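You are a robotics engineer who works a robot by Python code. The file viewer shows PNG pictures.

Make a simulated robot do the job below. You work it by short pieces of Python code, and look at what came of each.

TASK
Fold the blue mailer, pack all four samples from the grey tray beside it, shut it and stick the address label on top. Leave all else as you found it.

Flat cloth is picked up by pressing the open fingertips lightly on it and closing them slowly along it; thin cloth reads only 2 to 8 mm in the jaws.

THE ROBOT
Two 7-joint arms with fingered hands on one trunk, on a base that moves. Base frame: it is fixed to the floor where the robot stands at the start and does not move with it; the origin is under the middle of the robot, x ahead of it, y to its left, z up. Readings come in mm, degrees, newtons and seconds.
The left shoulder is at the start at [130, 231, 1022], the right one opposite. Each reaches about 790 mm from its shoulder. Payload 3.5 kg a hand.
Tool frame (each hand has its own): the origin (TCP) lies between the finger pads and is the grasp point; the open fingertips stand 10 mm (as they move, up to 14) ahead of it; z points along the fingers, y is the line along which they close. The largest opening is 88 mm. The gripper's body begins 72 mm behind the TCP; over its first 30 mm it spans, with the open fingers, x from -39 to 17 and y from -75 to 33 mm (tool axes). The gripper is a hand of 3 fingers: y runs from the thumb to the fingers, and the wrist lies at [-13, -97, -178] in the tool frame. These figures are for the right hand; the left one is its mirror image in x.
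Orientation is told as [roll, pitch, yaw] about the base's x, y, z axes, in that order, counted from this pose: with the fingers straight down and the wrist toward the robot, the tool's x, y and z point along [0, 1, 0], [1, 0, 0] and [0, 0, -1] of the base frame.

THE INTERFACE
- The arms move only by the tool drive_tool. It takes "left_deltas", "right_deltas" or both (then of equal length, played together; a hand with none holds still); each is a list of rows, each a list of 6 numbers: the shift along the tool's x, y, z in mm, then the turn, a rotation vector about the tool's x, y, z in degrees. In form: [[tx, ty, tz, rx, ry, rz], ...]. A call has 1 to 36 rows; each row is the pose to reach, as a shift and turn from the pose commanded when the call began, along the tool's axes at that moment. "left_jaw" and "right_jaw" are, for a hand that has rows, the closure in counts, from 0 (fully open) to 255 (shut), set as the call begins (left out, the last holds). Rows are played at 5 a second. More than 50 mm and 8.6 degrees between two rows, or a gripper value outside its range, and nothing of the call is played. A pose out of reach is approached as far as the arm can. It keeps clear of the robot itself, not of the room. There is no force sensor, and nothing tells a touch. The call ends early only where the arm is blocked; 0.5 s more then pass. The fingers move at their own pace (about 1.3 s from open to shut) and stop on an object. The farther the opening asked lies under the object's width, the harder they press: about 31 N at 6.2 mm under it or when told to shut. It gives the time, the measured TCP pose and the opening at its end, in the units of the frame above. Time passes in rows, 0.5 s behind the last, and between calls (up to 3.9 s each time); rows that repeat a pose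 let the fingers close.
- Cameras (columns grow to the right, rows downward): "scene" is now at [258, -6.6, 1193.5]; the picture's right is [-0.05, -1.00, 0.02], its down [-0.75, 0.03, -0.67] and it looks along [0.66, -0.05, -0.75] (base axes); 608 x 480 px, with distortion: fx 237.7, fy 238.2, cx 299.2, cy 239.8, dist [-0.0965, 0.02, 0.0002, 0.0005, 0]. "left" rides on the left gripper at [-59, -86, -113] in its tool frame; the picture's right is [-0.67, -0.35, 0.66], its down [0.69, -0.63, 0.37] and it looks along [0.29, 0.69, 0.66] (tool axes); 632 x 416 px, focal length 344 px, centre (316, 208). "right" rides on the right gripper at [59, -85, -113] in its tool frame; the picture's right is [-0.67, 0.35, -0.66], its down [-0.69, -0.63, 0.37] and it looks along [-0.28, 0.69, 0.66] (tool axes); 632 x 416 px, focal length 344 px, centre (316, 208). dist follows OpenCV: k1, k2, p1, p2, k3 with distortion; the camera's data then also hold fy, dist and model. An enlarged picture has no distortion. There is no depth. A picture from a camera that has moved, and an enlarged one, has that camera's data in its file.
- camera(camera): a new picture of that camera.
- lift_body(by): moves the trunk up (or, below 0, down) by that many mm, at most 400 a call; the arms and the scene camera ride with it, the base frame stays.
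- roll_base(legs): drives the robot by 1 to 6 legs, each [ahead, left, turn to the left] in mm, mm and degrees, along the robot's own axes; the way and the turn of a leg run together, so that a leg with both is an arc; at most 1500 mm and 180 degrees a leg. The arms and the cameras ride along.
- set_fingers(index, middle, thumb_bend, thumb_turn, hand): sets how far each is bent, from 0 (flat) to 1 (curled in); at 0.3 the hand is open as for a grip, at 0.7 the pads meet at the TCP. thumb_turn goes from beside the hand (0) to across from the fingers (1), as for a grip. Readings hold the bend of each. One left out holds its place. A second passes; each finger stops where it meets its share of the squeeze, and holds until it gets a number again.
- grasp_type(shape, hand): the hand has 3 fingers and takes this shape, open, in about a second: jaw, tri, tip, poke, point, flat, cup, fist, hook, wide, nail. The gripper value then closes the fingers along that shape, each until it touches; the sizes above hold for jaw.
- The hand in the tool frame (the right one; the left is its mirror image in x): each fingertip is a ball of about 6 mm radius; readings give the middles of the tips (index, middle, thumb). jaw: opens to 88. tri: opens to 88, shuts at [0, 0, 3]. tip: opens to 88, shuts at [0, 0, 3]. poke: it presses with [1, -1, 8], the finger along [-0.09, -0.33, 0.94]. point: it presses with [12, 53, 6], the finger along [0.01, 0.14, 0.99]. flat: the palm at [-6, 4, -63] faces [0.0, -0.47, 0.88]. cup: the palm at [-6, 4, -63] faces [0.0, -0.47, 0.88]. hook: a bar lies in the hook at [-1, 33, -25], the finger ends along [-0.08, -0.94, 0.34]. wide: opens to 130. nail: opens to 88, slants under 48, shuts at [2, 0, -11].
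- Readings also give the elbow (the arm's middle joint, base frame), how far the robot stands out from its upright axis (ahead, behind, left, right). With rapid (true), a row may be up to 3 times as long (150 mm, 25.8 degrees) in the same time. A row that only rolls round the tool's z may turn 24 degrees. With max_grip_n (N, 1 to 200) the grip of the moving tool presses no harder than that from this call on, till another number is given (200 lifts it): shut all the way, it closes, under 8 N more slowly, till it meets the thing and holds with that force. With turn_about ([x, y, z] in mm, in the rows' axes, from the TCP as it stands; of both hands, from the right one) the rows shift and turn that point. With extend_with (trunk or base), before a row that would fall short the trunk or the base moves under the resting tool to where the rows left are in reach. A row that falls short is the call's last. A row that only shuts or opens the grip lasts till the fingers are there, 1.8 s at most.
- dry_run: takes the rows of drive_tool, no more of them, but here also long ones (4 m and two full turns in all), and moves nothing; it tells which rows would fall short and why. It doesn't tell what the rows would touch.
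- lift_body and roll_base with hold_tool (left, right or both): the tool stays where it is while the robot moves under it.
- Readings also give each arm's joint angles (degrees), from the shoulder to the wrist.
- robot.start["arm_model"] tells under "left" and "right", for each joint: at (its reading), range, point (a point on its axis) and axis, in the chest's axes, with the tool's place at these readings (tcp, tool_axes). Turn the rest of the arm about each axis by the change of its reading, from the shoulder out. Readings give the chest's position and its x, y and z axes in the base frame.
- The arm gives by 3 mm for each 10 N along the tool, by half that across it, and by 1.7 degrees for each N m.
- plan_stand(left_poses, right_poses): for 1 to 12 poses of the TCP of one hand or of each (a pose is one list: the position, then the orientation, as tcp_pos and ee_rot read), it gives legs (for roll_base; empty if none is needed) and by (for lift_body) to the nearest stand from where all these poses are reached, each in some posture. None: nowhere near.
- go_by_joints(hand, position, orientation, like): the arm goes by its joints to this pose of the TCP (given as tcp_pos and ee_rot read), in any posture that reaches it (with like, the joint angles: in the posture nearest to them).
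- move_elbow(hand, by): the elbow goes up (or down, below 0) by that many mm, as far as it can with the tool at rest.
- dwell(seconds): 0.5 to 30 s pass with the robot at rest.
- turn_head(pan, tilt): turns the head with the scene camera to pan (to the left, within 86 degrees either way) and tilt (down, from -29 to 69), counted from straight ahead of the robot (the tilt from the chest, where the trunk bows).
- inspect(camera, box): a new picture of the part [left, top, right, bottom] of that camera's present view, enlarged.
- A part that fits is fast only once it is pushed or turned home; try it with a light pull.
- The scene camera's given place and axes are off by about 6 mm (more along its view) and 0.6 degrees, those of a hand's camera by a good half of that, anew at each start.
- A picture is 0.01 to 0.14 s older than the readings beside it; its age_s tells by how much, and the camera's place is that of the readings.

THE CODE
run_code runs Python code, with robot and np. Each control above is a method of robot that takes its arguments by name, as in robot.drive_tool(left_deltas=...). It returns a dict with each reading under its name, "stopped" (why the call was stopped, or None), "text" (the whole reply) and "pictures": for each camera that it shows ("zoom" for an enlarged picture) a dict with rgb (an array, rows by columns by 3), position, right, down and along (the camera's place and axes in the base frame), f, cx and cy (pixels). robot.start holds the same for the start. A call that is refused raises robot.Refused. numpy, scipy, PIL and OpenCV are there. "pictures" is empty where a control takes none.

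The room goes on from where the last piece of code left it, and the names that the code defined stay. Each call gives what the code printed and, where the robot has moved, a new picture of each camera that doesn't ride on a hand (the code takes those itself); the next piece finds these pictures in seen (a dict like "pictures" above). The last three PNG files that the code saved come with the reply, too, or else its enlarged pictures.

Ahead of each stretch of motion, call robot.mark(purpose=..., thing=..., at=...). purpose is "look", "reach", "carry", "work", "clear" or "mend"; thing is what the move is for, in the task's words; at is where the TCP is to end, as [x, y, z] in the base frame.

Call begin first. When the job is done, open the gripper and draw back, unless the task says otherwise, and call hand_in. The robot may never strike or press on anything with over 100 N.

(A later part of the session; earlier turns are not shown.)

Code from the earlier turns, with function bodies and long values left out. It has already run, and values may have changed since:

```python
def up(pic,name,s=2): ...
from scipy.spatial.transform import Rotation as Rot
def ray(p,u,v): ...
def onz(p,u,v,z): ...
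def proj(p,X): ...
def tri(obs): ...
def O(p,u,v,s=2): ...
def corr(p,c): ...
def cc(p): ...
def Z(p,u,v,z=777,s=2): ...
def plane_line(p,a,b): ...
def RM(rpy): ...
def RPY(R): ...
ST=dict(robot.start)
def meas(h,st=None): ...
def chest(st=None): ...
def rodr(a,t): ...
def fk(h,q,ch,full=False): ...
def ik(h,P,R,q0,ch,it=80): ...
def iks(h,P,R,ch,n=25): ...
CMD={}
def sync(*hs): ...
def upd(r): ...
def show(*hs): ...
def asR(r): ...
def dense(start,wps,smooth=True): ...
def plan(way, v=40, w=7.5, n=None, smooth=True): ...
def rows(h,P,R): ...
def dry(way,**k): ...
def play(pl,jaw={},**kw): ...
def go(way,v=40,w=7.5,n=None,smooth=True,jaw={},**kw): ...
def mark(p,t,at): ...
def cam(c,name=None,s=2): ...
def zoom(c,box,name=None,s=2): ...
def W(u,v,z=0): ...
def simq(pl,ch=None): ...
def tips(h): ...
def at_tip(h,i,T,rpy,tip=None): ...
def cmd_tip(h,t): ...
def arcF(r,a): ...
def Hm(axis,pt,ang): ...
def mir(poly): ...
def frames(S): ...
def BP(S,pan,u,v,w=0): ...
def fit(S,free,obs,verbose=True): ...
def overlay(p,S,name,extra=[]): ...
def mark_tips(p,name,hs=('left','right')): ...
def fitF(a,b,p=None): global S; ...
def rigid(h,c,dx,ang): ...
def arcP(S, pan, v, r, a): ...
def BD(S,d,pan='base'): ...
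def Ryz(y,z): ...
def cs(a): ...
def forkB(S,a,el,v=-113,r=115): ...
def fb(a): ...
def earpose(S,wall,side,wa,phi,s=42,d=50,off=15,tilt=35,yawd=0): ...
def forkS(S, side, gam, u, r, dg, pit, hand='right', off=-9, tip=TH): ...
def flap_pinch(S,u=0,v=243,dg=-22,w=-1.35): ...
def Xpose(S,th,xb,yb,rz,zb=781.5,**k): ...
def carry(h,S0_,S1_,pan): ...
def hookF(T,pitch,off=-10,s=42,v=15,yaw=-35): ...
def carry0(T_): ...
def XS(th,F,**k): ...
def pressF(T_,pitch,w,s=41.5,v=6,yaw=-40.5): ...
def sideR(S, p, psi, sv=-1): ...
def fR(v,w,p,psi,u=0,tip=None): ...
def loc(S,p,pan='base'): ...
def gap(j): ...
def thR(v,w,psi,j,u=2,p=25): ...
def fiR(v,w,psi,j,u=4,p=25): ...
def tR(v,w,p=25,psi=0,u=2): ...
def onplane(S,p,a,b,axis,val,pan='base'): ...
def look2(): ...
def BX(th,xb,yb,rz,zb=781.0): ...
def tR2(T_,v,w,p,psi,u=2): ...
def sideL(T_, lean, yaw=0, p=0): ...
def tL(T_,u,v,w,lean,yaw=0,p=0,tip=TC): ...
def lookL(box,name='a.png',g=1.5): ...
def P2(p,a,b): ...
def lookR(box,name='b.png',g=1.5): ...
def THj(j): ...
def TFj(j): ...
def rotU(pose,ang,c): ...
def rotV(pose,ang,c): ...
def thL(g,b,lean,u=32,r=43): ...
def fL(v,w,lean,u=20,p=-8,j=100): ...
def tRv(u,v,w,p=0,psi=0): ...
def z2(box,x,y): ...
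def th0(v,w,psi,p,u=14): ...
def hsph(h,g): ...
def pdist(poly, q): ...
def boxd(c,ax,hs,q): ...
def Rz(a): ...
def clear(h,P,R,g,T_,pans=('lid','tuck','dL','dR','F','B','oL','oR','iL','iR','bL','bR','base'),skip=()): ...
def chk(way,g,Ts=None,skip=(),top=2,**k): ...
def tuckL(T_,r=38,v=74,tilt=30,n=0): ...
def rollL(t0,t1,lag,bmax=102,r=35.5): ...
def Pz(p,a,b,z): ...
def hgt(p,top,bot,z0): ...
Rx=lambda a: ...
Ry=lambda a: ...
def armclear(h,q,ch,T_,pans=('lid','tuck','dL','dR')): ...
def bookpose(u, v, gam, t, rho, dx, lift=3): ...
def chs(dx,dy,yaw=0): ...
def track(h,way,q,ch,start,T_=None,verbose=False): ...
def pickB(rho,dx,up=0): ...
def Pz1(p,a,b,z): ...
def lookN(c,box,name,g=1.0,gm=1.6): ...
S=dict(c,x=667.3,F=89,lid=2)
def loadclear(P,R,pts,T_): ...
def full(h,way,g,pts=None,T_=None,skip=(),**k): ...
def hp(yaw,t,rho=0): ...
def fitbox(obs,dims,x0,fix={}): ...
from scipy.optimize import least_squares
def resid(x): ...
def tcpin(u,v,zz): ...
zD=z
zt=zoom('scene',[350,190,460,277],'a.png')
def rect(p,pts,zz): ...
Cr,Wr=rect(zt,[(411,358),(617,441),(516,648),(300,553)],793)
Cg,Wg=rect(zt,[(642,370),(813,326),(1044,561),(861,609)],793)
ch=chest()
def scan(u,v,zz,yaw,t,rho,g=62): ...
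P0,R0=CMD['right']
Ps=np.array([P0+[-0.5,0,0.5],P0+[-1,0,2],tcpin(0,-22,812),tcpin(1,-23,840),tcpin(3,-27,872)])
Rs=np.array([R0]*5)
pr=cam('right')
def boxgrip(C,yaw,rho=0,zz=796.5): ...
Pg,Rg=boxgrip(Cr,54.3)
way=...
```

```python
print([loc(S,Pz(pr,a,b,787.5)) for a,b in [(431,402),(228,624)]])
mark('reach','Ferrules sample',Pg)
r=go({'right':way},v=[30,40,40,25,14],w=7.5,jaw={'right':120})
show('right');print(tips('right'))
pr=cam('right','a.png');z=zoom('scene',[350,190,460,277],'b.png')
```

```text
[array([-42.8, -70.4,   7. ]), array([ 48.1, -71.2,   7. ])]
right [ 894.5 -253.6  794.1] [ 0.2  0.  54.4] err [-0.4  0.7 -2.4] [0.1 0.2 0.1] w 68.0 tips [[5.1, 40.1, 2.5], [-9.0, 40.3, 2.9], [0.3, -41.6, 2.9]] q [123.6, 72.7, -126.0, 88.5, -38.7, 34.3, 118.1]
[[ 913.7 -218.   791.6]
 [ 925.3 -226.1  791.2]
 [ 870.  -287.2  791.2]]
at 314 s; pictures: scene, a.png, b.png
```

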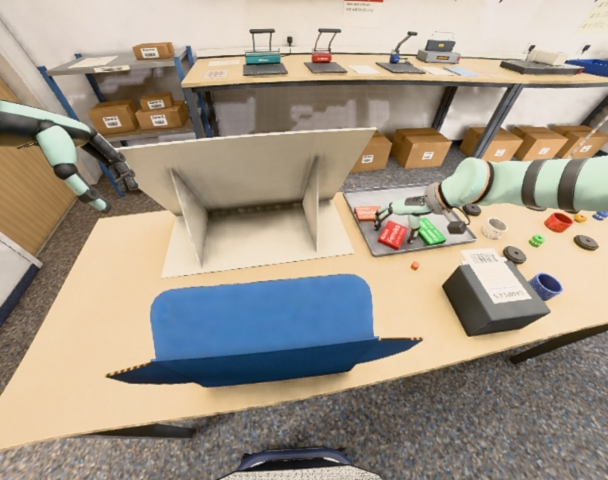

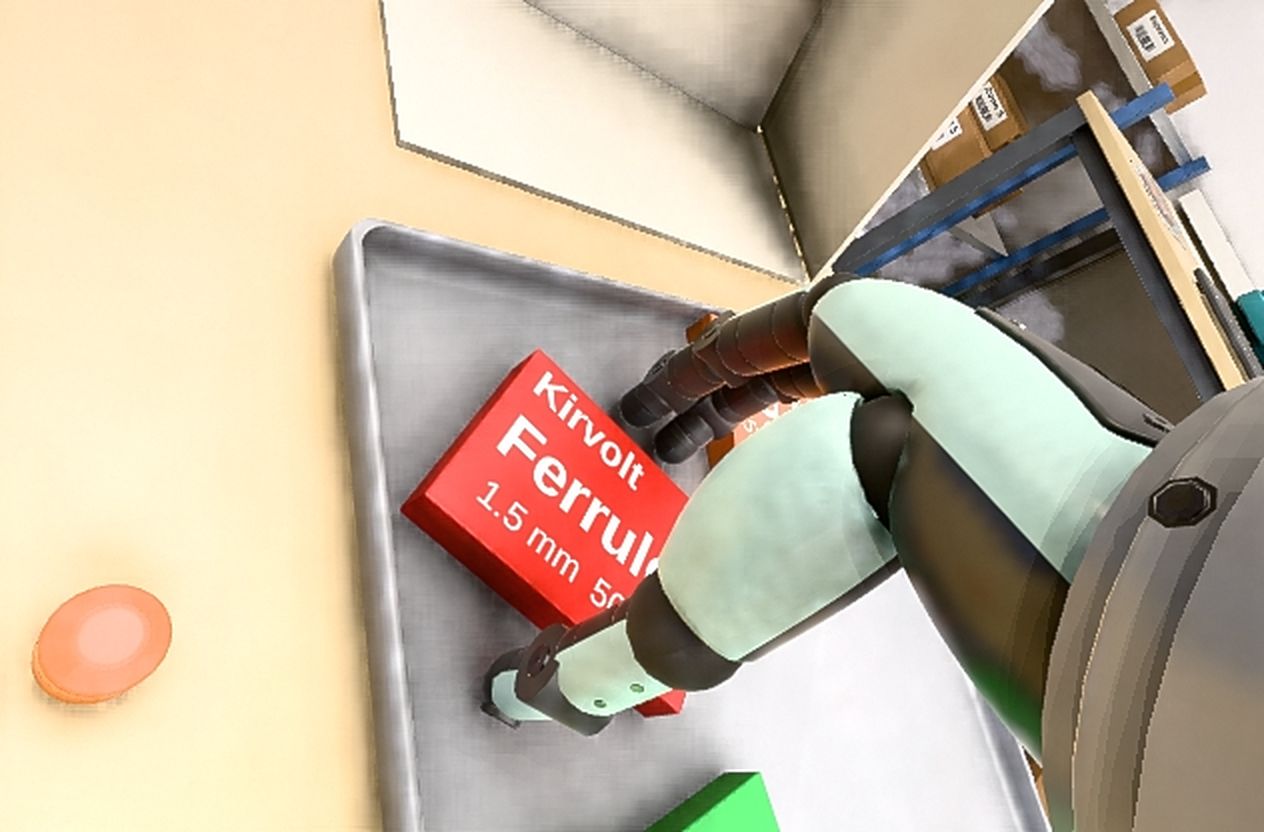

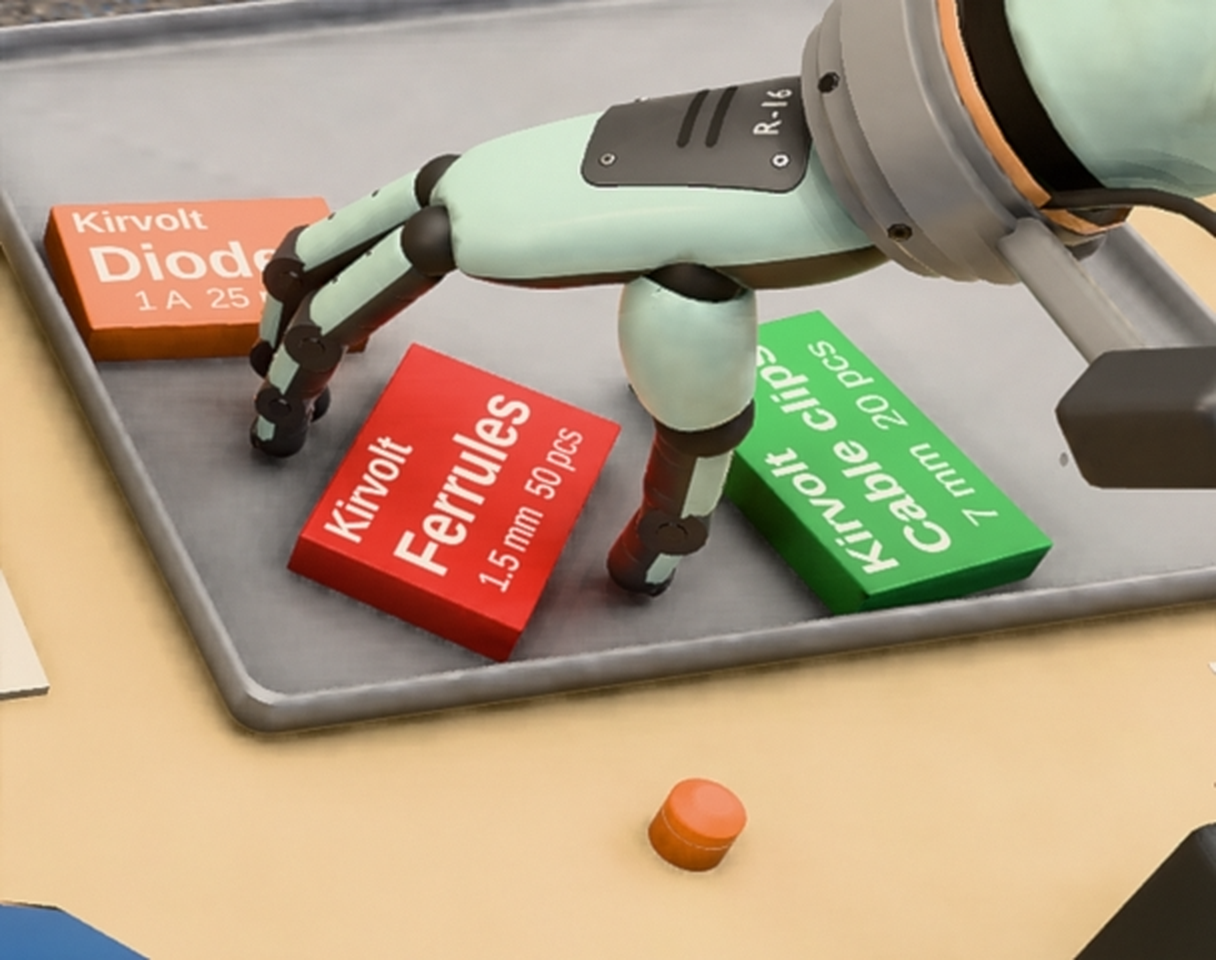

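```python
P0,R0=CMD['right']
mark('reach','Ferrules sample',P0+[0,0,2.5])
r=play({'right':(np.array([P0+[0,0,2.5]]*4),np.array([R0]*4))},jaw={'right':255},max_grip_n=10)
show('right');print(tips('right'))
z1=lookR([150,120,450,380],'a.png',g=0.9)
```

```text
right [ 894.4 -253.7  797. ] [ 0.2  0.  54.4] err [-0.5  0.6 -2. ] [0.1 0.2 0.1] w 46.8 tips [[5.6, 28.3, 3.1], [-9.3, 28.8, 3.8], [-0.8, -31.4, 3.1]] q [124.0, 72.7, -126.1, 88.5, -38.8, 34.6, 118.2]
[[ 906.3 -227.4  793.9]
 [ 918.7 -235.7  793.2]
 [ 876.8 -279.7  793.9]]
at 315 s; pictures: scene, a.png
```

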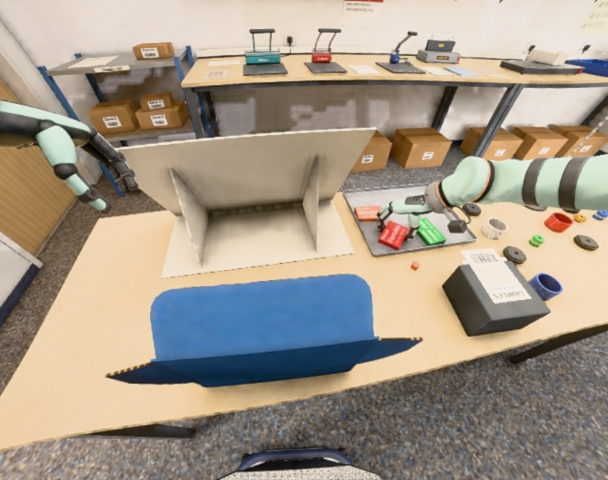

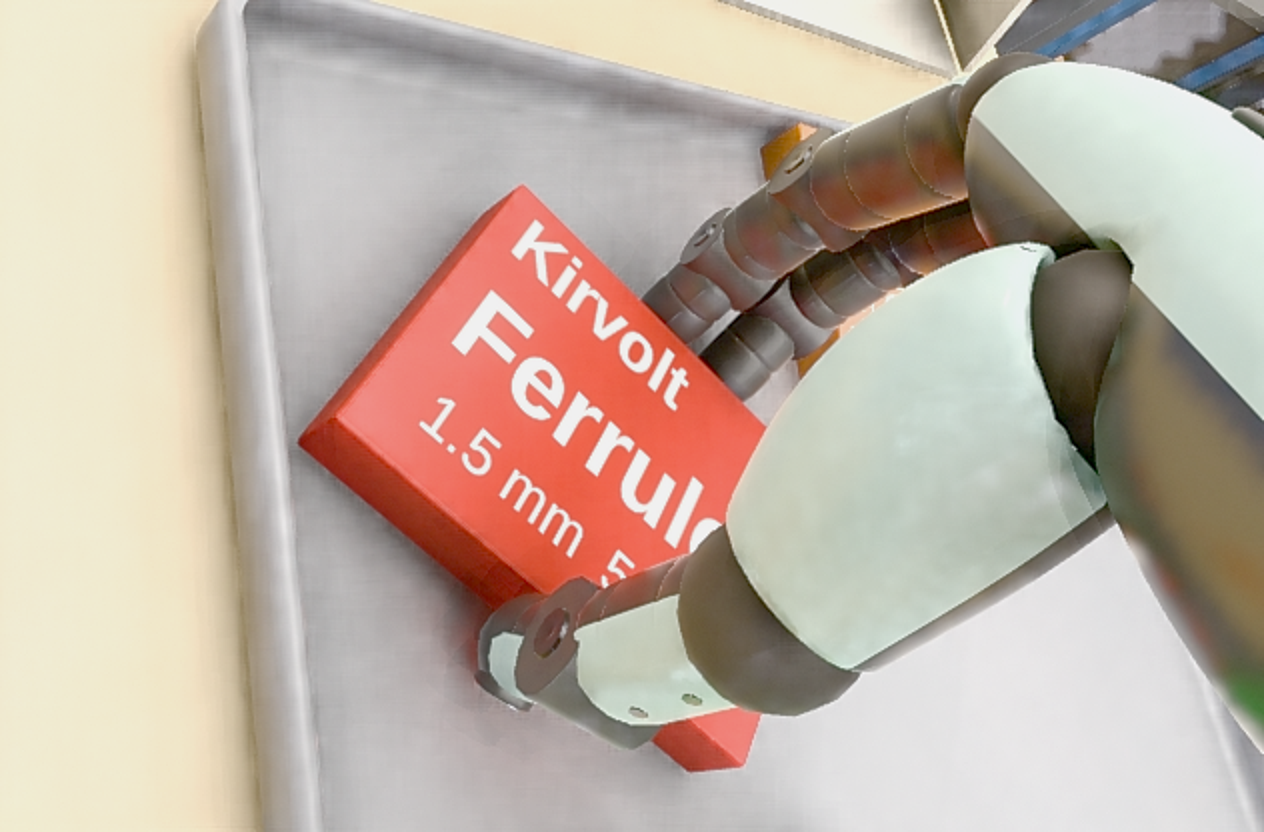

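```python
P,R=meas('right')
def intool(p,a,b,zt_):
    o,d=ray(cc(p),(a+.5)/2-.5,(b+.5)/2-.5);o=R.T@(o-P);d=R.T@d;return (o+d*(zt_-o[2])/d[2]).round(1)
print([intool(z1,a,b,0) for a,b in [(527,185),(336,416),(746,765)]])
BX=np.array([[a,b,c] for a in (-40,0,40) for b in (-25,25) for c in (0,13)],float)
Rp=hp(S['rz']+180,2);Pp=tcpin(0,40,804)
way=[(P0+[0,0,34],R0),(np.array([862,-252,868.]),hp(70,0)),(np.array([765,-185,897.]),hp(122,0)),(np.array([698,-50,897.]),hp(168,4)),(tcpin(3,30,878),hp(S['rz']+180,3)),(Pp+[0,0,36],Rp),(Pp,Rp)]
vv=[14,25,36,36,30,20,12]
full('right',way,49,BX,v=vv,w=7)
```

```text
[array([37.5, 20.4,  0. ]), array([ 38.6, -28.3,   0. ]), array([-35.2, -28.3,   0. ])]
0 [ 895. -254.  812.] [(63, 'stand', 'pipI'), (67, 'disp', 'cam')] (65, 'stand') (115, 'disp', 6) 0.2 [ 125.   73. -126.   88.  -39.   36.  118.]
1 [ 895. -254.  826.] [(63, 'stand', 'pipI'), (79, 'disp', 'cam')] (65, 'stand') (127, 'disp', 6) 0.0 
2 [ 890. -254.  842.] [(61, 'stand', 'pipI'), (92, 'disp', 'cam')] (68, 'stand') (141, 'disp', 5) 0.0 
3 [ 873. -253.  860.] [(57, 'stand', 'pipI'), (102, 'disp', 'th2')] (77, 'stand') (156, 'disp', 5) 0.0 
4 [ 857. -251.  870.] [(58, 'stand', 'pipI'), (94, 'disp', 'th2')] (75, 'disp') (158, 'stand', 6) 0.0 [ 131.   78. -123.   90.  -43.   56.  100.]
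5 [ 844. -248.  877.] [(57, 'stand', 'pipM'), (89, 'disp', 'th2')] (67, 'disp') (157, 'stand', 6) 0.0 
6 [ 831. -241.  882.] [(58, 'stand', 'pipM'), (85, 'disp', 'th')] (63, 'disp') (152, 'stand', 6) 0.0 
7 [ 818. -233.  887.] [(63, 'stand', 'pipM'), (84, 'disp', 'th')] (63, 'disp') (143, 'stand', 6) 0.0 
8 [ 805. -224.  891.] [(73, 'stand', 'pipM'), (86, 'disp', 'th')] (64, 'stand') (132, 'stand', 6) 0.0 [ 132.   78. -119.   93.  -47.   74.   76.]
9 [ 792. -213.  894.] [(86, 'stand', 'pipM'), (91, 'disp', 'th')] (68, 'stand') (119, 'stand', 6) 0.0 
10 [ 780. -201.  896.] [(85, 'stand', 'b2'), (93, 'oR', 'dipM')] (78, 'stand') (105, 'stand', 6) 0.0 
11 [ 769. -189.  897.] [(81, 'oR', 'dipM'), (81, 'stand', 'fl')] (82, 'stand') (89, 'stand', 6) 0.0 
12 [ 758. -176.  897.] [(69, 'stand', 'fl'), (70, 'bR', 'tipM')] (64, 'oR') (73, 'stand', 6) 0.0 [ 134.   71. -116.   98.  -50.   85.   59.]
13 [ 747. -161.  897.] [(56, 'stand', 'wr'), (58, 'bR', 'tipM')] (46, 'oR') (56, 'stand', 6) 0.0 
14 [ 737. -142.  897.] [(42, 'stand', 'wr'), (46, 'bR', 'tipM')] (35, 'bR') (42, 'stand', 6) 0.0 
15 [ 727. -122.  897.] [(37, 'stand', 'wr'), (38, 'bR', 'tipM')] (34, 'bR') (36, 'stand', 6) 0.0 
16 [ 718. -100.  897.] [(36, 'bR', 'tipI'), (38, 'iR', 'tipM')] (33, 'bR') (39, 'stand', 6) 0.0 [ 135.   58. -111.  100.  -53.   90.   48.]
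17 [709. -78. 897.] [(38, 'bR', 'tipI'), (39, 'iR', 'tipI')] (35, 'bR') (44, 'stand', 6) 0.0 
18 [700. -54. 897.] [(41, 'tuck', 'b1'), (44, 'F', 'th')] (32, 'bR') (49, 'stand', 6) 0.0 
19 [690. -27. 896.] [(36, 'tuck', 'b1'), (42, 'lid', 'pipI')] (37, 'bR') (54, 'stand', 6) 0.0 
20 [680.   7. 892.] [(34, 'lid', 'pipI'), (34, 'tuck', 'b1')] (40, 'F') (57, 'stand', 6) 0.0 [ 136.   37. -104.   93.  -54.   95.   40.]
21 [672.  36. 885.] [(28, 'lid', 'pipI'), (35, 'tuck', 'b1')] (41, 'F') (60, 'stand', 6) 0.0 
22 [668.  51. 876.] [(25, 'lid', 'pipI'), (39, 'tuck', 'b1')] (38, 'iL') (55, 'tuck', 3) 0.0 
23 [665.  58. 858.] [(22, 'lid', 'pipI'), (35, 'B', 'dipI')] (28, 'iL') (45, 'tuck', 3) 0.0 
24 [665.  60. 838.] [(21, 'lid', 'pipM'), (24, 'B', 'pipM')] (26, 'iL') (37, 'tuck', 3) 0.0 [ 132.   23. -104.   85.  -56.   94.   36.]
25 [665.  60. 825.] [(20, 'B', 'pipM'), (20, 'lid', 'pipM')] (26, 'iL') (32, 'tuck', 3) 0.0 
26 [665.  60. 813.] [(19, 'B', 'pipM'), (22, 'F', 'th3')] (19, 'base') (29, 'tuck', 3) 0.2 
27 [665.  60. 804.] [(14, 'base', 'tipI'), (18, 'B', 'pipM')] (10, 'base') (27, 'tuck', 3) 0.1 [ 129.   21. -106.   84.  -57.   90.   37.]
at 315 s; pictures: none, as the robot has not moved
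```

```python
mark('carry','Ferrules sample',Pp)
r=go({'right':way},v=vv,w=7)
show('right');print(tips('right'))
pr=cam('right');overlay(pr,S,'a.png')
```

```text
right [664.   60.1 803.2] [   0.     1.9 -176.1] err [-0.5  0.3 -0.8] [-0.   0.1 -0.1] w 43.7 tips [[5.6, 28.3, 3.1], [-8.4, 27.8, 3.6], [1.0, -30.2, 3.5]] q [127.4, 21.4, -104.9, 84.5, -57.6, 89.8, 37.3]
[[636.3  52.6 799.2]
 [635.8  66.6 798.7]
 [694.3  61.2 800.7]]
at 322 s; pictures: scene, a.png
```

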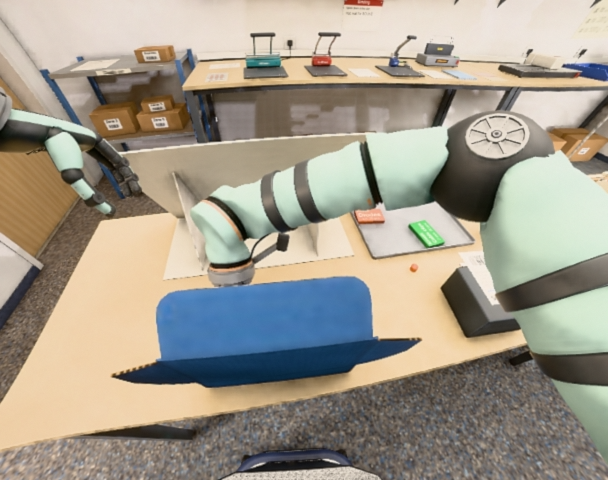

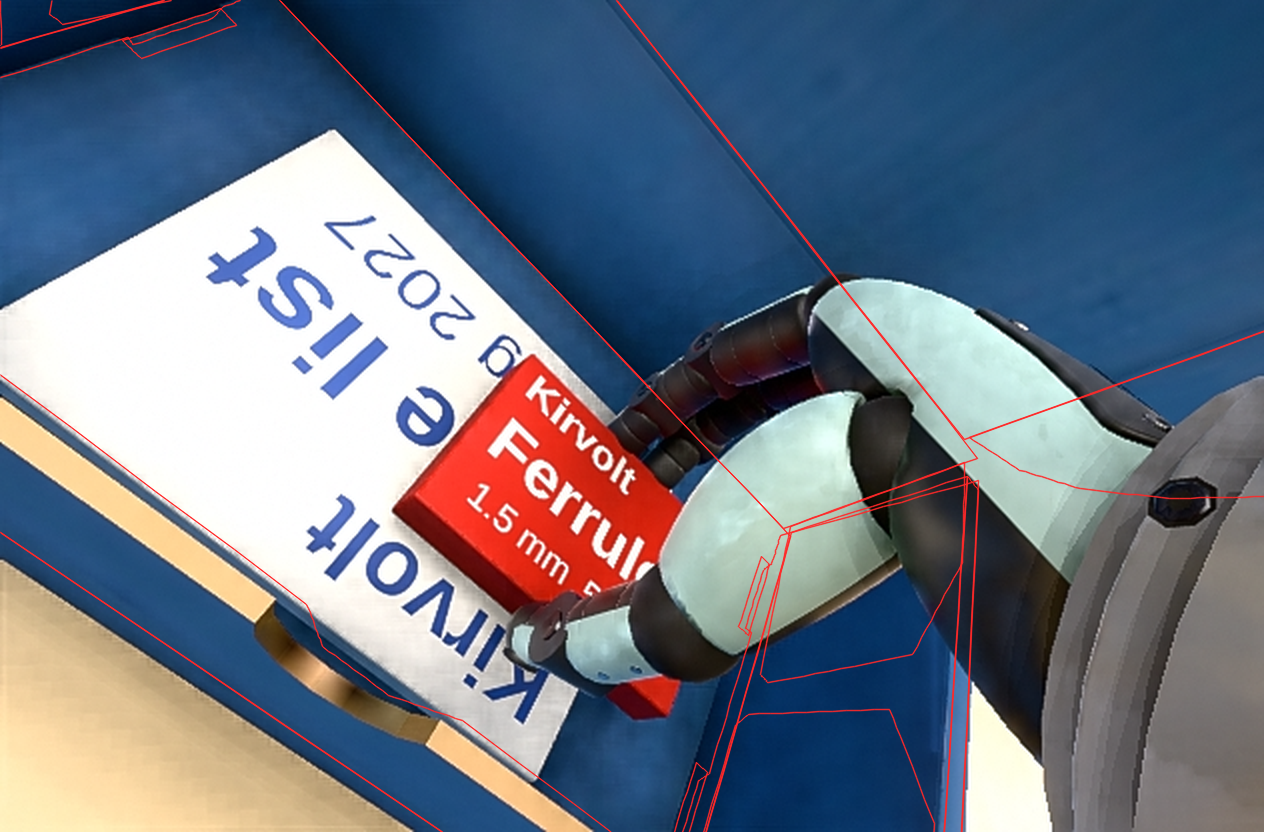

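```python
P0,R0=CMD['right']
Pg,Rg=boxgrip(Cg,105.2,zz=797.5)
way=[(P0+[0,0,2],R0),(P0+[0,0,36],R0),(tcpin(3,30,878),hp(S['rz']+180,3)),(np.array([698,-50,897.]),hp(170,4)),(np.array([772,-210,895.]),hp(130,0)),(np.array([872,-330,868.]),hp(108,0)),(Pg+[0,0,34],Rg),(Pg,Rg)]
vv=[1.3,22,32,40,42,42,26,14]
pl_=plan({'right':way},v=vv,w=7.5);print(len(pl_['right'][0]))
q=np.array(ST['right_joint angles']);ch=chest();m=[]
for p,r_ in zip(*pl_['right']):
    q,e=ik('right',p,r_,q,ch);m.append((min([c for c in clear('right',p,r_,68,S) if c[1] not in('table','base')]),armclear('right',q,ch,S),e))
print(min(x[0] for x in m),min(x[1] for x in m),max(x[2] for x in m),q.round(0))
def summ(h,way,g,pts=None,T_=None,**k):
    T_=T_ or S;Ps,Rs=plan({h:way},**k)[h];q=np.array(ST[h+'_joint angles']);ch=chest();m=[];Q=[]
    for i,(p,r_) in enumerate(zip(Ps,Rs)):
        q,e=ik(h,p,r_,q,ch);Q.append(q);m.append((min([c for c in clear(h,p,r_,g,T_) if c[1] not in('table','base')])+(i,),armclear(h,q,ch,T_)+(i,),e,loadclear(p,r_,pts,T_)+(i,) if pts is not None else (0,)))
    Q=np.array(Q);print(len(Ps),'hand',min(x[0] for x in m),'arm',min(x[1] for x in m),'ik',round(max(x[2] for x in m),1),'load',min(x[3] for x in m),'q',Q.min(0).round(0),Q.max(0).round(0))
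if min(x[0] for x in m)[0]>6 and min(x[1] for x in m)[0]>15:
    mark('reach','Cable clips sample',Pg)
    r=go({'right':way},v=vv,w=7.5,jaw={'right':122})
    show('right');print(tips('right'))
    pr=cam('right','a.png');z=zoom('scene',[350,190,460,277],'b.png');pl=cam('left','c.png')
```

```text
21
(15, 'B', 'pipM') (27, 'tuck', 3) 0.19407006144816322 [ 105.   55. -118.   31.  -51.  112.   26.]
right [ 903.4 -345.1  796.7] [  0.   -0.3 105.3] err [-0.1  0.4 -0.8] [0.3 0.1 0.1] w 70.3 tips [[4.5, 39.6, 4.1], [-10.2, 39.4, 3.3], [0.2, -40.8, 3.0]] q [107.3, 57.8, -117.5, 37.1, -50.6, 108.3, 28.7]
[[ 888.6 -308.1  792.8]
 [ 902.8 -304.4  793.6]
 [ 914.  -384.5  793.5]]
at 328 s; pictures: scene, a.png, b.png, c.png
```

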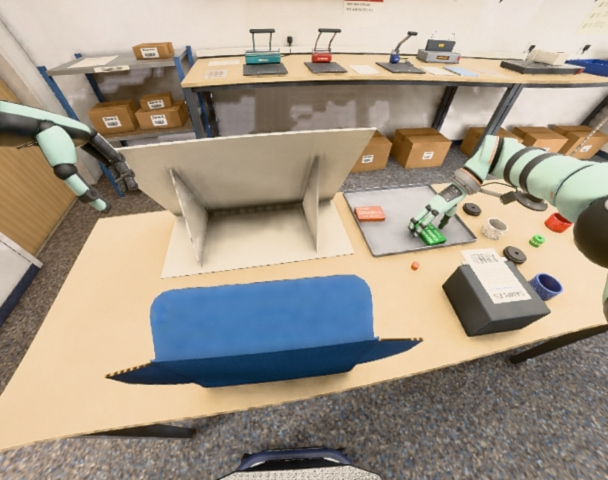

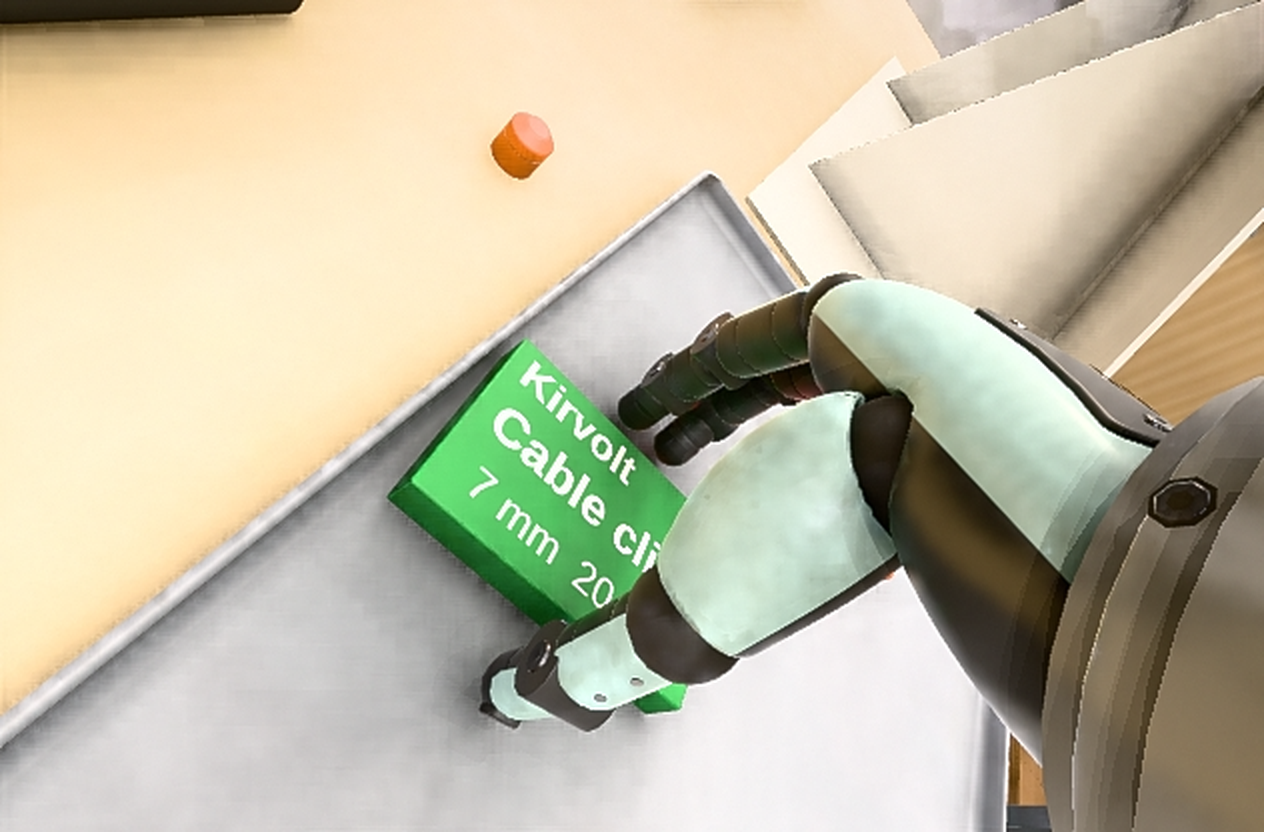

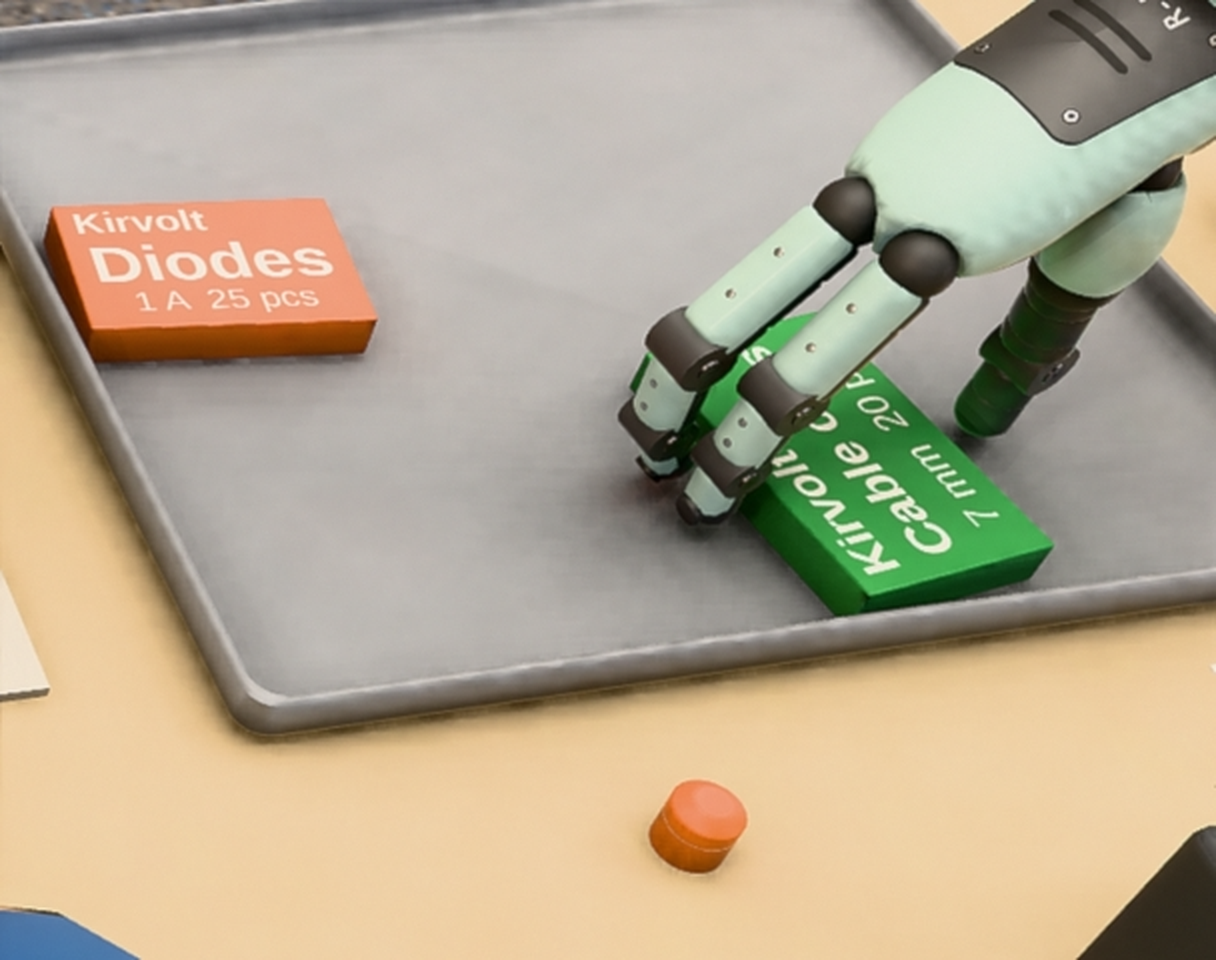

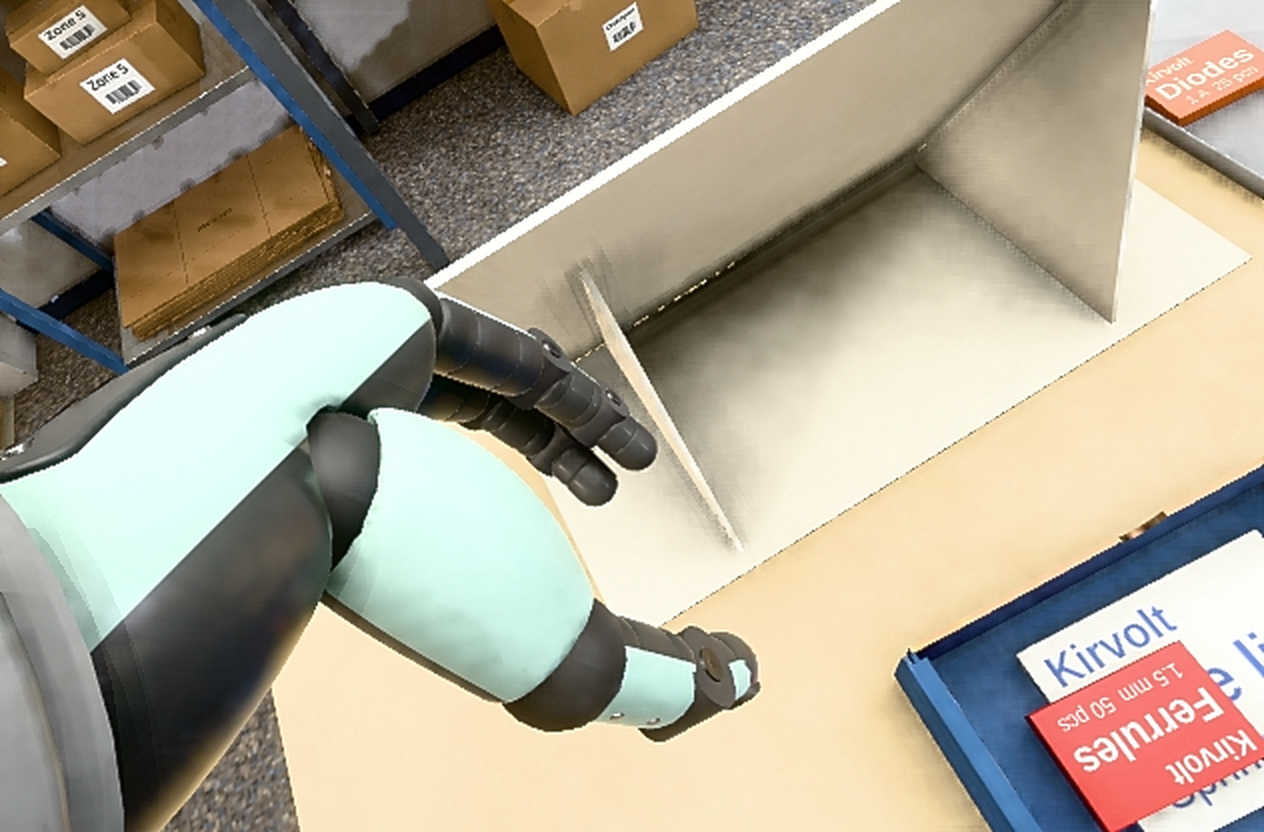

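```python
print('red',[loc(S,Pz(pl,a,b,800)) for a,b in [(1031,715),(1180,640),(1107,830)]])
P0,R0=CMD['right']
mark('reach','Cable clips sample',P0)
r=play({'right':(np.array([P0]),np.array([R0]))},jaw={'right':255},max_grip_n=10)
show('right');print(tips('right'))
z1=lookR([150,120,450,380],'a.png',g=0.9)
P,R=meas('right')
print([intool(pr,a,b,-3) for a,b in [(527,340),(408,480)]])
Rp=hp(S['rz']+180,2);Pp=tcpin(0,-41,804)
way=[(P0+[1,0,34],R0),(np.array([868,-325,870.]),hp(110,0)),(np.array([770,-205,897.]),hp(132,0)),(np.array([700,-72,895.]),hp(168,4)),(tcpin(3,-43,872),hp(S['rz']+180,3)),(Pp+[0,0,36],Rp),(Pp,Rp)]
vv=[14,25,38,36,26,20,12]
summ('right',way,49,BX,v=vv,w=7)
```

```text
red [array([25.8, 73.7, 19.6]), array([24.7, -1.1, 19.6]), array([-22.6,  75.6,  19.6])]
right [ 902.2 -344.3  797.8] [ -0.2  -0.2 105.3] err [-1.3  1.2  0.3] [ 0.2 -0.1  0.1] w 43.3 tips [[4.6, 24.4, 3.3], [-9.0, 24.1, 3.4], [1.3, -33.2, 1.8]] q [107.7, 58.6, -117.4, 38.9, -50.3, 107.0, 29.8]
[[ 891.3 -322.   794.6]
 [ 904.5 -318.7  794.5]
 [ 909.7 -376.7  795.9]]
[array([41.7, 15.4, -3. ]), array([ 42.3, -31.1,  -3. ])]
21 hand (18, 'B', 'pipM', 20) arm (33, 'stand', 6, 11) ik 0.2 load (10, 'base', 20) q [ 107.   35. -119.   32.  -60.   88.   26.] [ 136.   72. -106.  100.  -52.  115.   47.]
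at 330 s; pictures: scene, a.png
```

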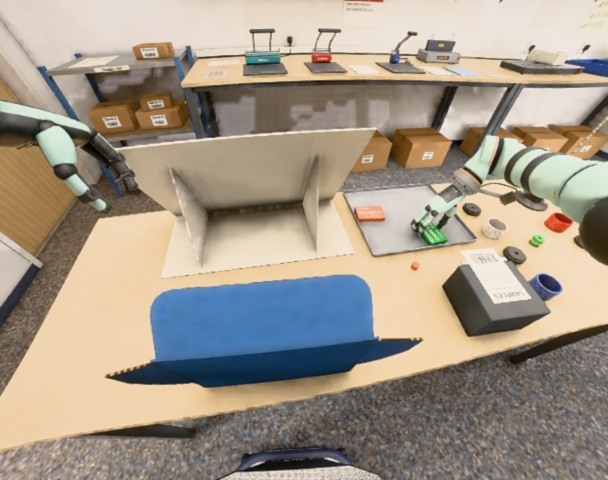

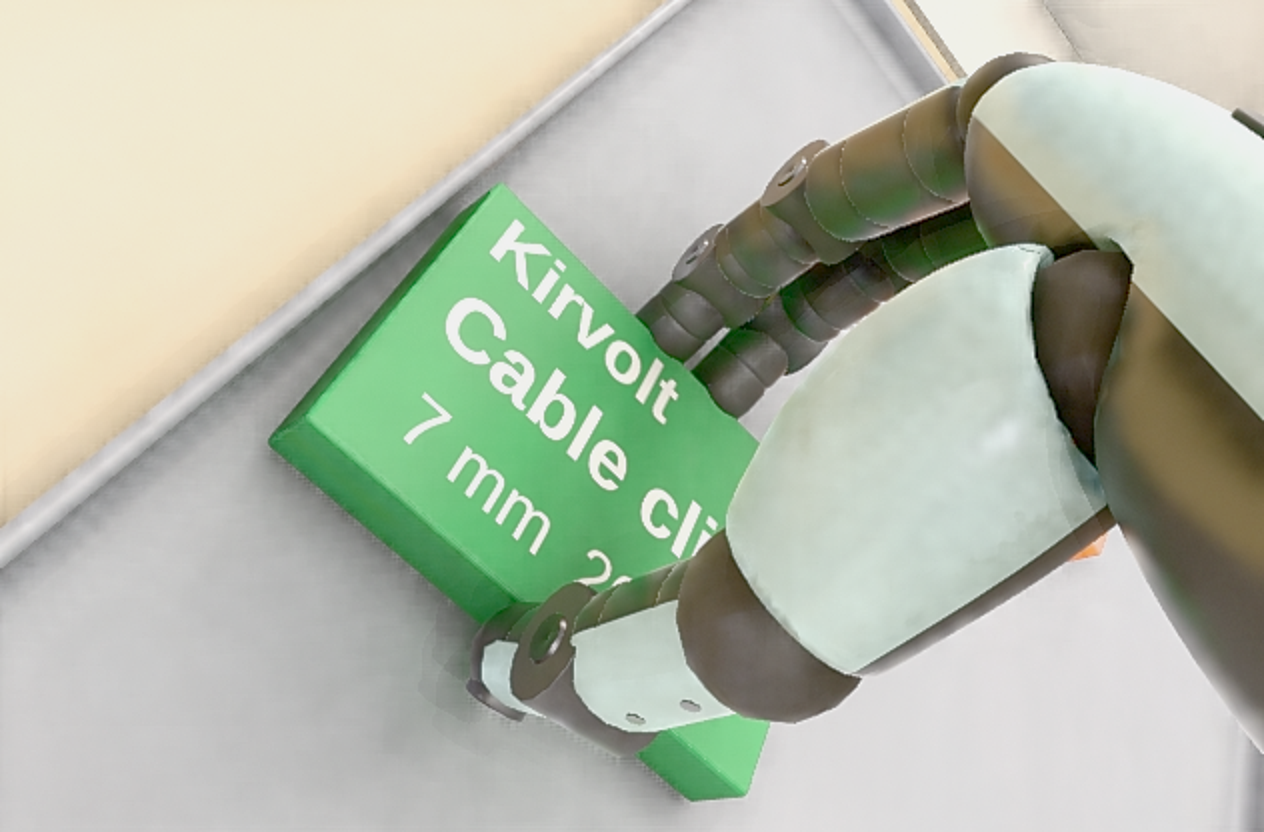

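```python
obs=[((1,1,1),z1,501,183),((1,-1,1),z1,305,412),((1,-1,-1),z1,268,441),((-1,-1,1),z1,748,795),((-1,-1,-1),z1,690,800)]
def rs(x):
    C=x[:3];Q=Rot.from_rotvec([0,0,x[3]]).as_matrix();d=np.array([x[4],48,x[5]])*[1,1,-1]
    return np.concatenate([proj(cc(p),P+R@(C+Q@(np.array(s)*d/2)))[0]*2+.5-[a,b] for s,p,a,b in obs])
so=least_squares(rs,[0,-4,5,0,78,12]);print(so.x.round(2),so.fun.round(0))
```

```text
[ 2.9 -6.   8.9  0.  79.4 11.7] [-0. -0.  2.  1. -2. -1. -1.  0.  1. -0.]
at 330 s; pictures: none, as the robot has not moved
```

```python
P0,R0=CMD['right'];P1=P0+R0@[0,-2,0]+[0,0,-2.8]
mark('reach','Cable clips sample',P1)
r=play({'right':(np.array([P0,P1]),np.array([R0]*2))},jaw={'right':146})
show('right');print(tips('right'))
r=play({'right':(np.array([P1]),np.array([R0]))},jaw={'right':255},max_grip_n=10)
show('right');print(tips('right'))
z1=lookR([150,120,450,380],'a.png',g=0.9)
```

```text
right [ 902.9 -346.8  795.2] [ -0.2  -0.1 105.3] err [-1.1  0.6  0.5] [ 0.1 -0.2  0.1] w 55.8 tips [[4.9, 33.2, 3.8], [-8.5, 33.3, 2.6], [0.9, -35.1, 3.1]] q [107.2, 58.1, -117.4, 37.5, -50.5, 107.8, 28.9]
[[ 889.4 -316.1  791.4]
 [ 902.3 -312.4  792.7]
 [ 911.3 -380.9  792. ]]
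right [ 902.9 -346.7  795.2] [ -0.2  -0.1 105.3] err [-1.1  0.7  0.5] [ 0.1 -0.2  0.1] w 44.2 tips [[5.3, 28.0, 2.6], [-9.1, 28.1, 3.0], [-0.1, -29.2, 2.1]] q [107.2, 58.1, -117.4, 37.6, -50.5, 107.8, 28.9]
[[ 890.4 -321.1  792.6]
 [ 904.3 -317.2  792.3]
 [ 910.7 -374.8  793. ]]
at 333 s; pictures: scene, a.png
```

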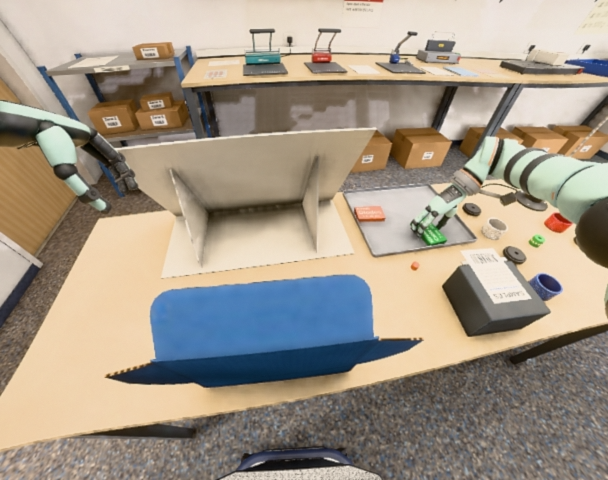

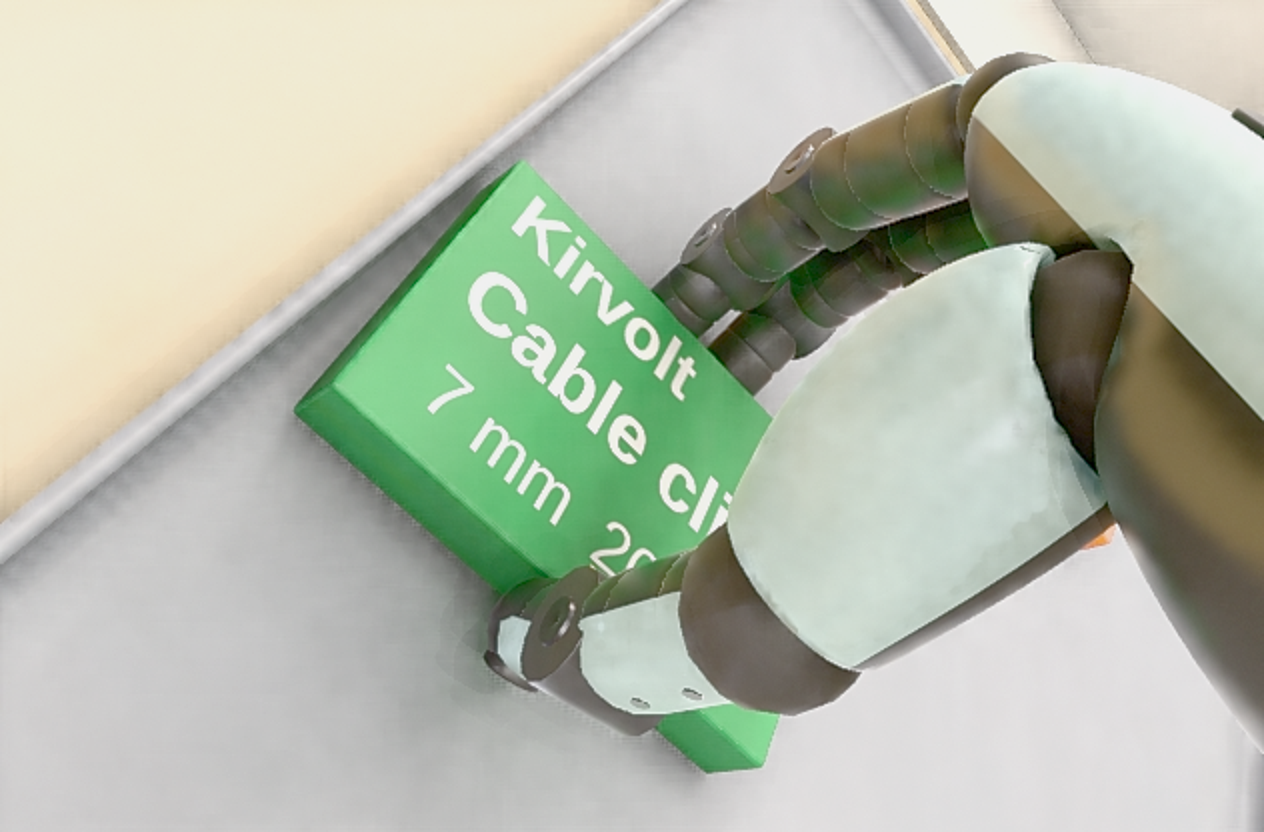

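```python
P0,R0=CMD['right']
Rp=hp(S['rz']+180,2);Pp=tcpin(0,-42.5,802.5)
way=[(P0+[2,0,34],R0),(np.array([868,-325,870.]),hp(110,0)),(np.array([770,-205,897.]),hp(132,0)),(np.array([700,-72,895.]),hp(168,4)),(tcpin(3,-44,872),hp(S['rz']+180,3)),(Pp+[0,0,36],Rp),(Pp,Rp)]
mark('carry','Cable clips sample',Pp)
r=go({'right':way},v=vv,w=7)
show('right');print(tips('right'))
pr=cam('right');overlay(pr,S,'a.png')
Cd,Wd=rect(z,[(53,207),(326,197),(376,321),(89,330)],793)
```

```text
right [668.5 -22.8 801.3] [   0.     1.7 -176. ] err [-1.7 -1.2 -1.2] [-0.   0.3 -0. ] w 43.7 tips [[5.3, 28.0, 2.6], [-9.1, 28.1, 3.0], [-0.3, -30.8, 2.3]] q [128.4, 35.6, -108.9, 98.9, -59.0, 86.6, 35.6]
[[641.  -30.  797.9]
 [639.9 -15.7 797.5]
 [699.3 -20.3 799.9]]
[[992.2, -179.7], [994.4, -250.1], [948.5, -249.5], [947.1, -179.3]] [ 970.6 -214.6  793. ] [np.float64(70.4), np.float64(45.9), np.float64(70.3), np.float64(45.0)] [np.float64(-88.2), np.float64(179.3), np.float64(91.1), np.float64(-0.5)]
at 338 s; pictures: scene, a.png
```

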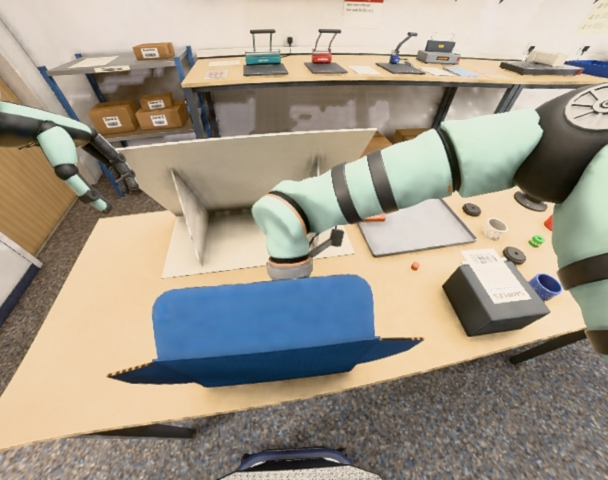

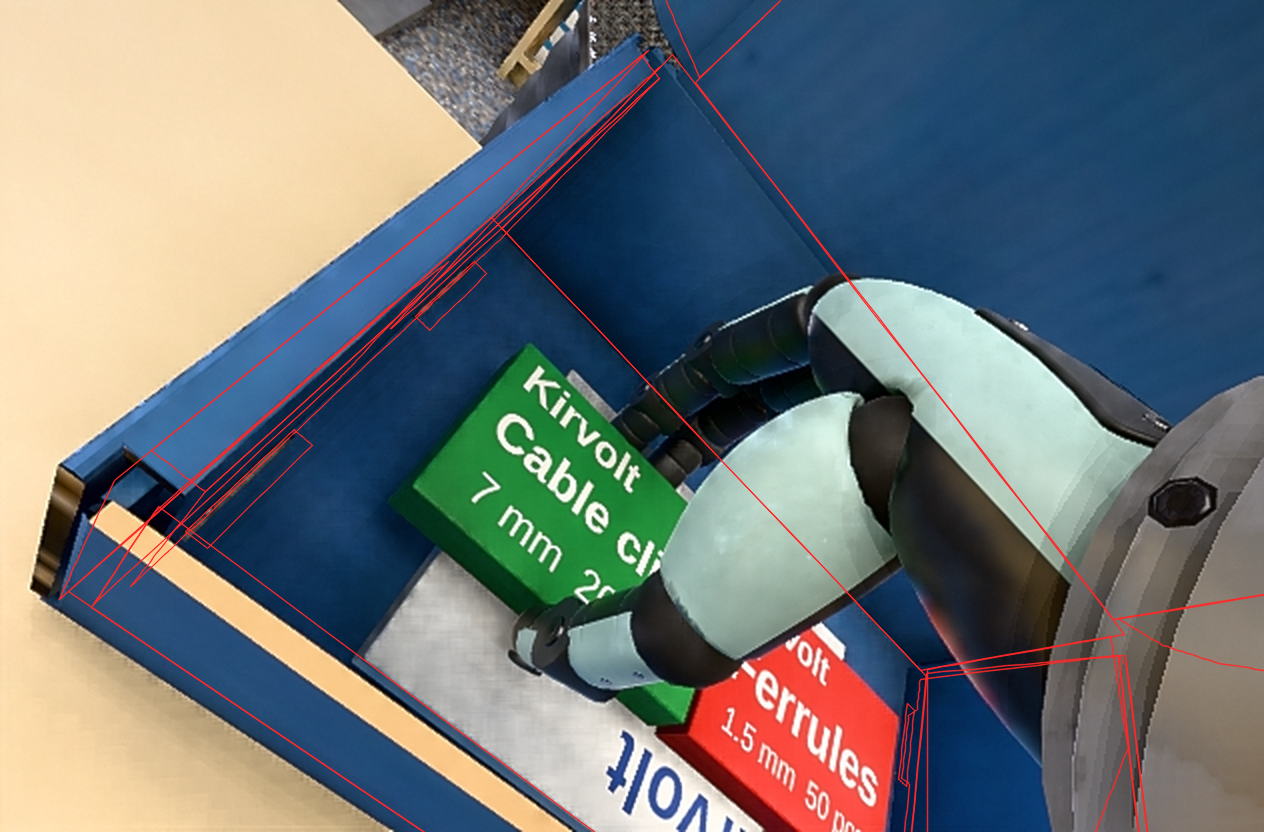

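```python
P0,R0=CMD['right']
for rho in (0,6,10):
    Pg=np.array([971,-214.5,795.5]);Rg=hp(0.5,0,rho)
    way=[(P0+[0,0,2],R0),(P0+[0,0,36],R0),(tcpin(3,-44,874),hp(S['rz']+178,3)),(np.array([705,-85,897.]),hp(162,4)),(np.array([790,-225,895.]),hp(105,0,rho/2)),(np.array([900,-250,880.]),hp(40,0,rho)),(np.array([962,-222,850.]),hp(6,0,rho)),(Pg+[0,0,30],Rg),(Pg,Rg)]
    vv=[1.3,22,32,40,42,42,36,24,14]
    summ('right',way,66,v=vv,w=8)
    print(dry({'right':way},v=vv,w=8))
```

```text
30 hand (-9, 'stand', 'cam', 27) arm (40, 'stand', 6, 8) ik 51.0 load (0,) q [ 128.   36. -145.   70.  -59.   21.   34.] [ 145.   80. -107.  101.  -27.   94.  170.]
30 rows: right hand would fall short: row 27, 28, 29, 30 (row 27: joint 5, 7 at its end (1 is at the shoulder); short by 13.0 mm and 5.0 degrees; another posture of the arm reaches the last pose; with extend_with the robot looks for a place from which the rows are in reach)
right fingertips at the last pose, as now bent (base frame): [[999.0, -209.0, 792.0], [999.0, -223.0, 792.0], [941.0, -215.0, 793.0]]
None
30 hand (3, 'stand', 'cam', 27) arm (37, 'stand', 6, 8) ik 39.2 load (0,) q [ 128.   36. -145.   74.  -59.   16.   34.] [ 142.   79. -107.  101.  -20.   94.  170.]
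30 rows: right hand would fall short: row 27, 28, 29, 30 (row 27: joint 5, 7 at its end (1 is at the shoulder); short by 8.0 mm and 3.0 degrees; another posture of the arm reaches the last pose; with extend_with the robot looks for a place from which the rows are in reach)
right fingertips at the last pose, as now bent (base frame): [[999.0, -209.0, 793.0], [999.0, -223.0, 791.0], [941.0, -214.0, 793.0]]
None
30 hand (11, 'stand', 'cam', 27) arm (35, 'stand', 6, 8) ik 30.6 load (0,) q [ 128.   36. -145.   76.  -59.   13.   34.] [ 140.   77. -107.  101.  -17.   94.  170.]
30 rows: right hand would fall short: row 27, 28, 29, 30 (row 27: joint 5, 7 at its end (1 is at the shoulder); short by 5.0 mm and 2.0 degrees; another posture of the arm reaches the last pose; with extend_with the robot looks for a place from which the rows are in reach)
right fingertips at the last pose, as now bent (base frame): [[999.0, -209.0, 793.0], [999.0, -223.0, 791.0], [941.0, -214.0, 793.0]]
None
at 338 s; pictures: scene
```

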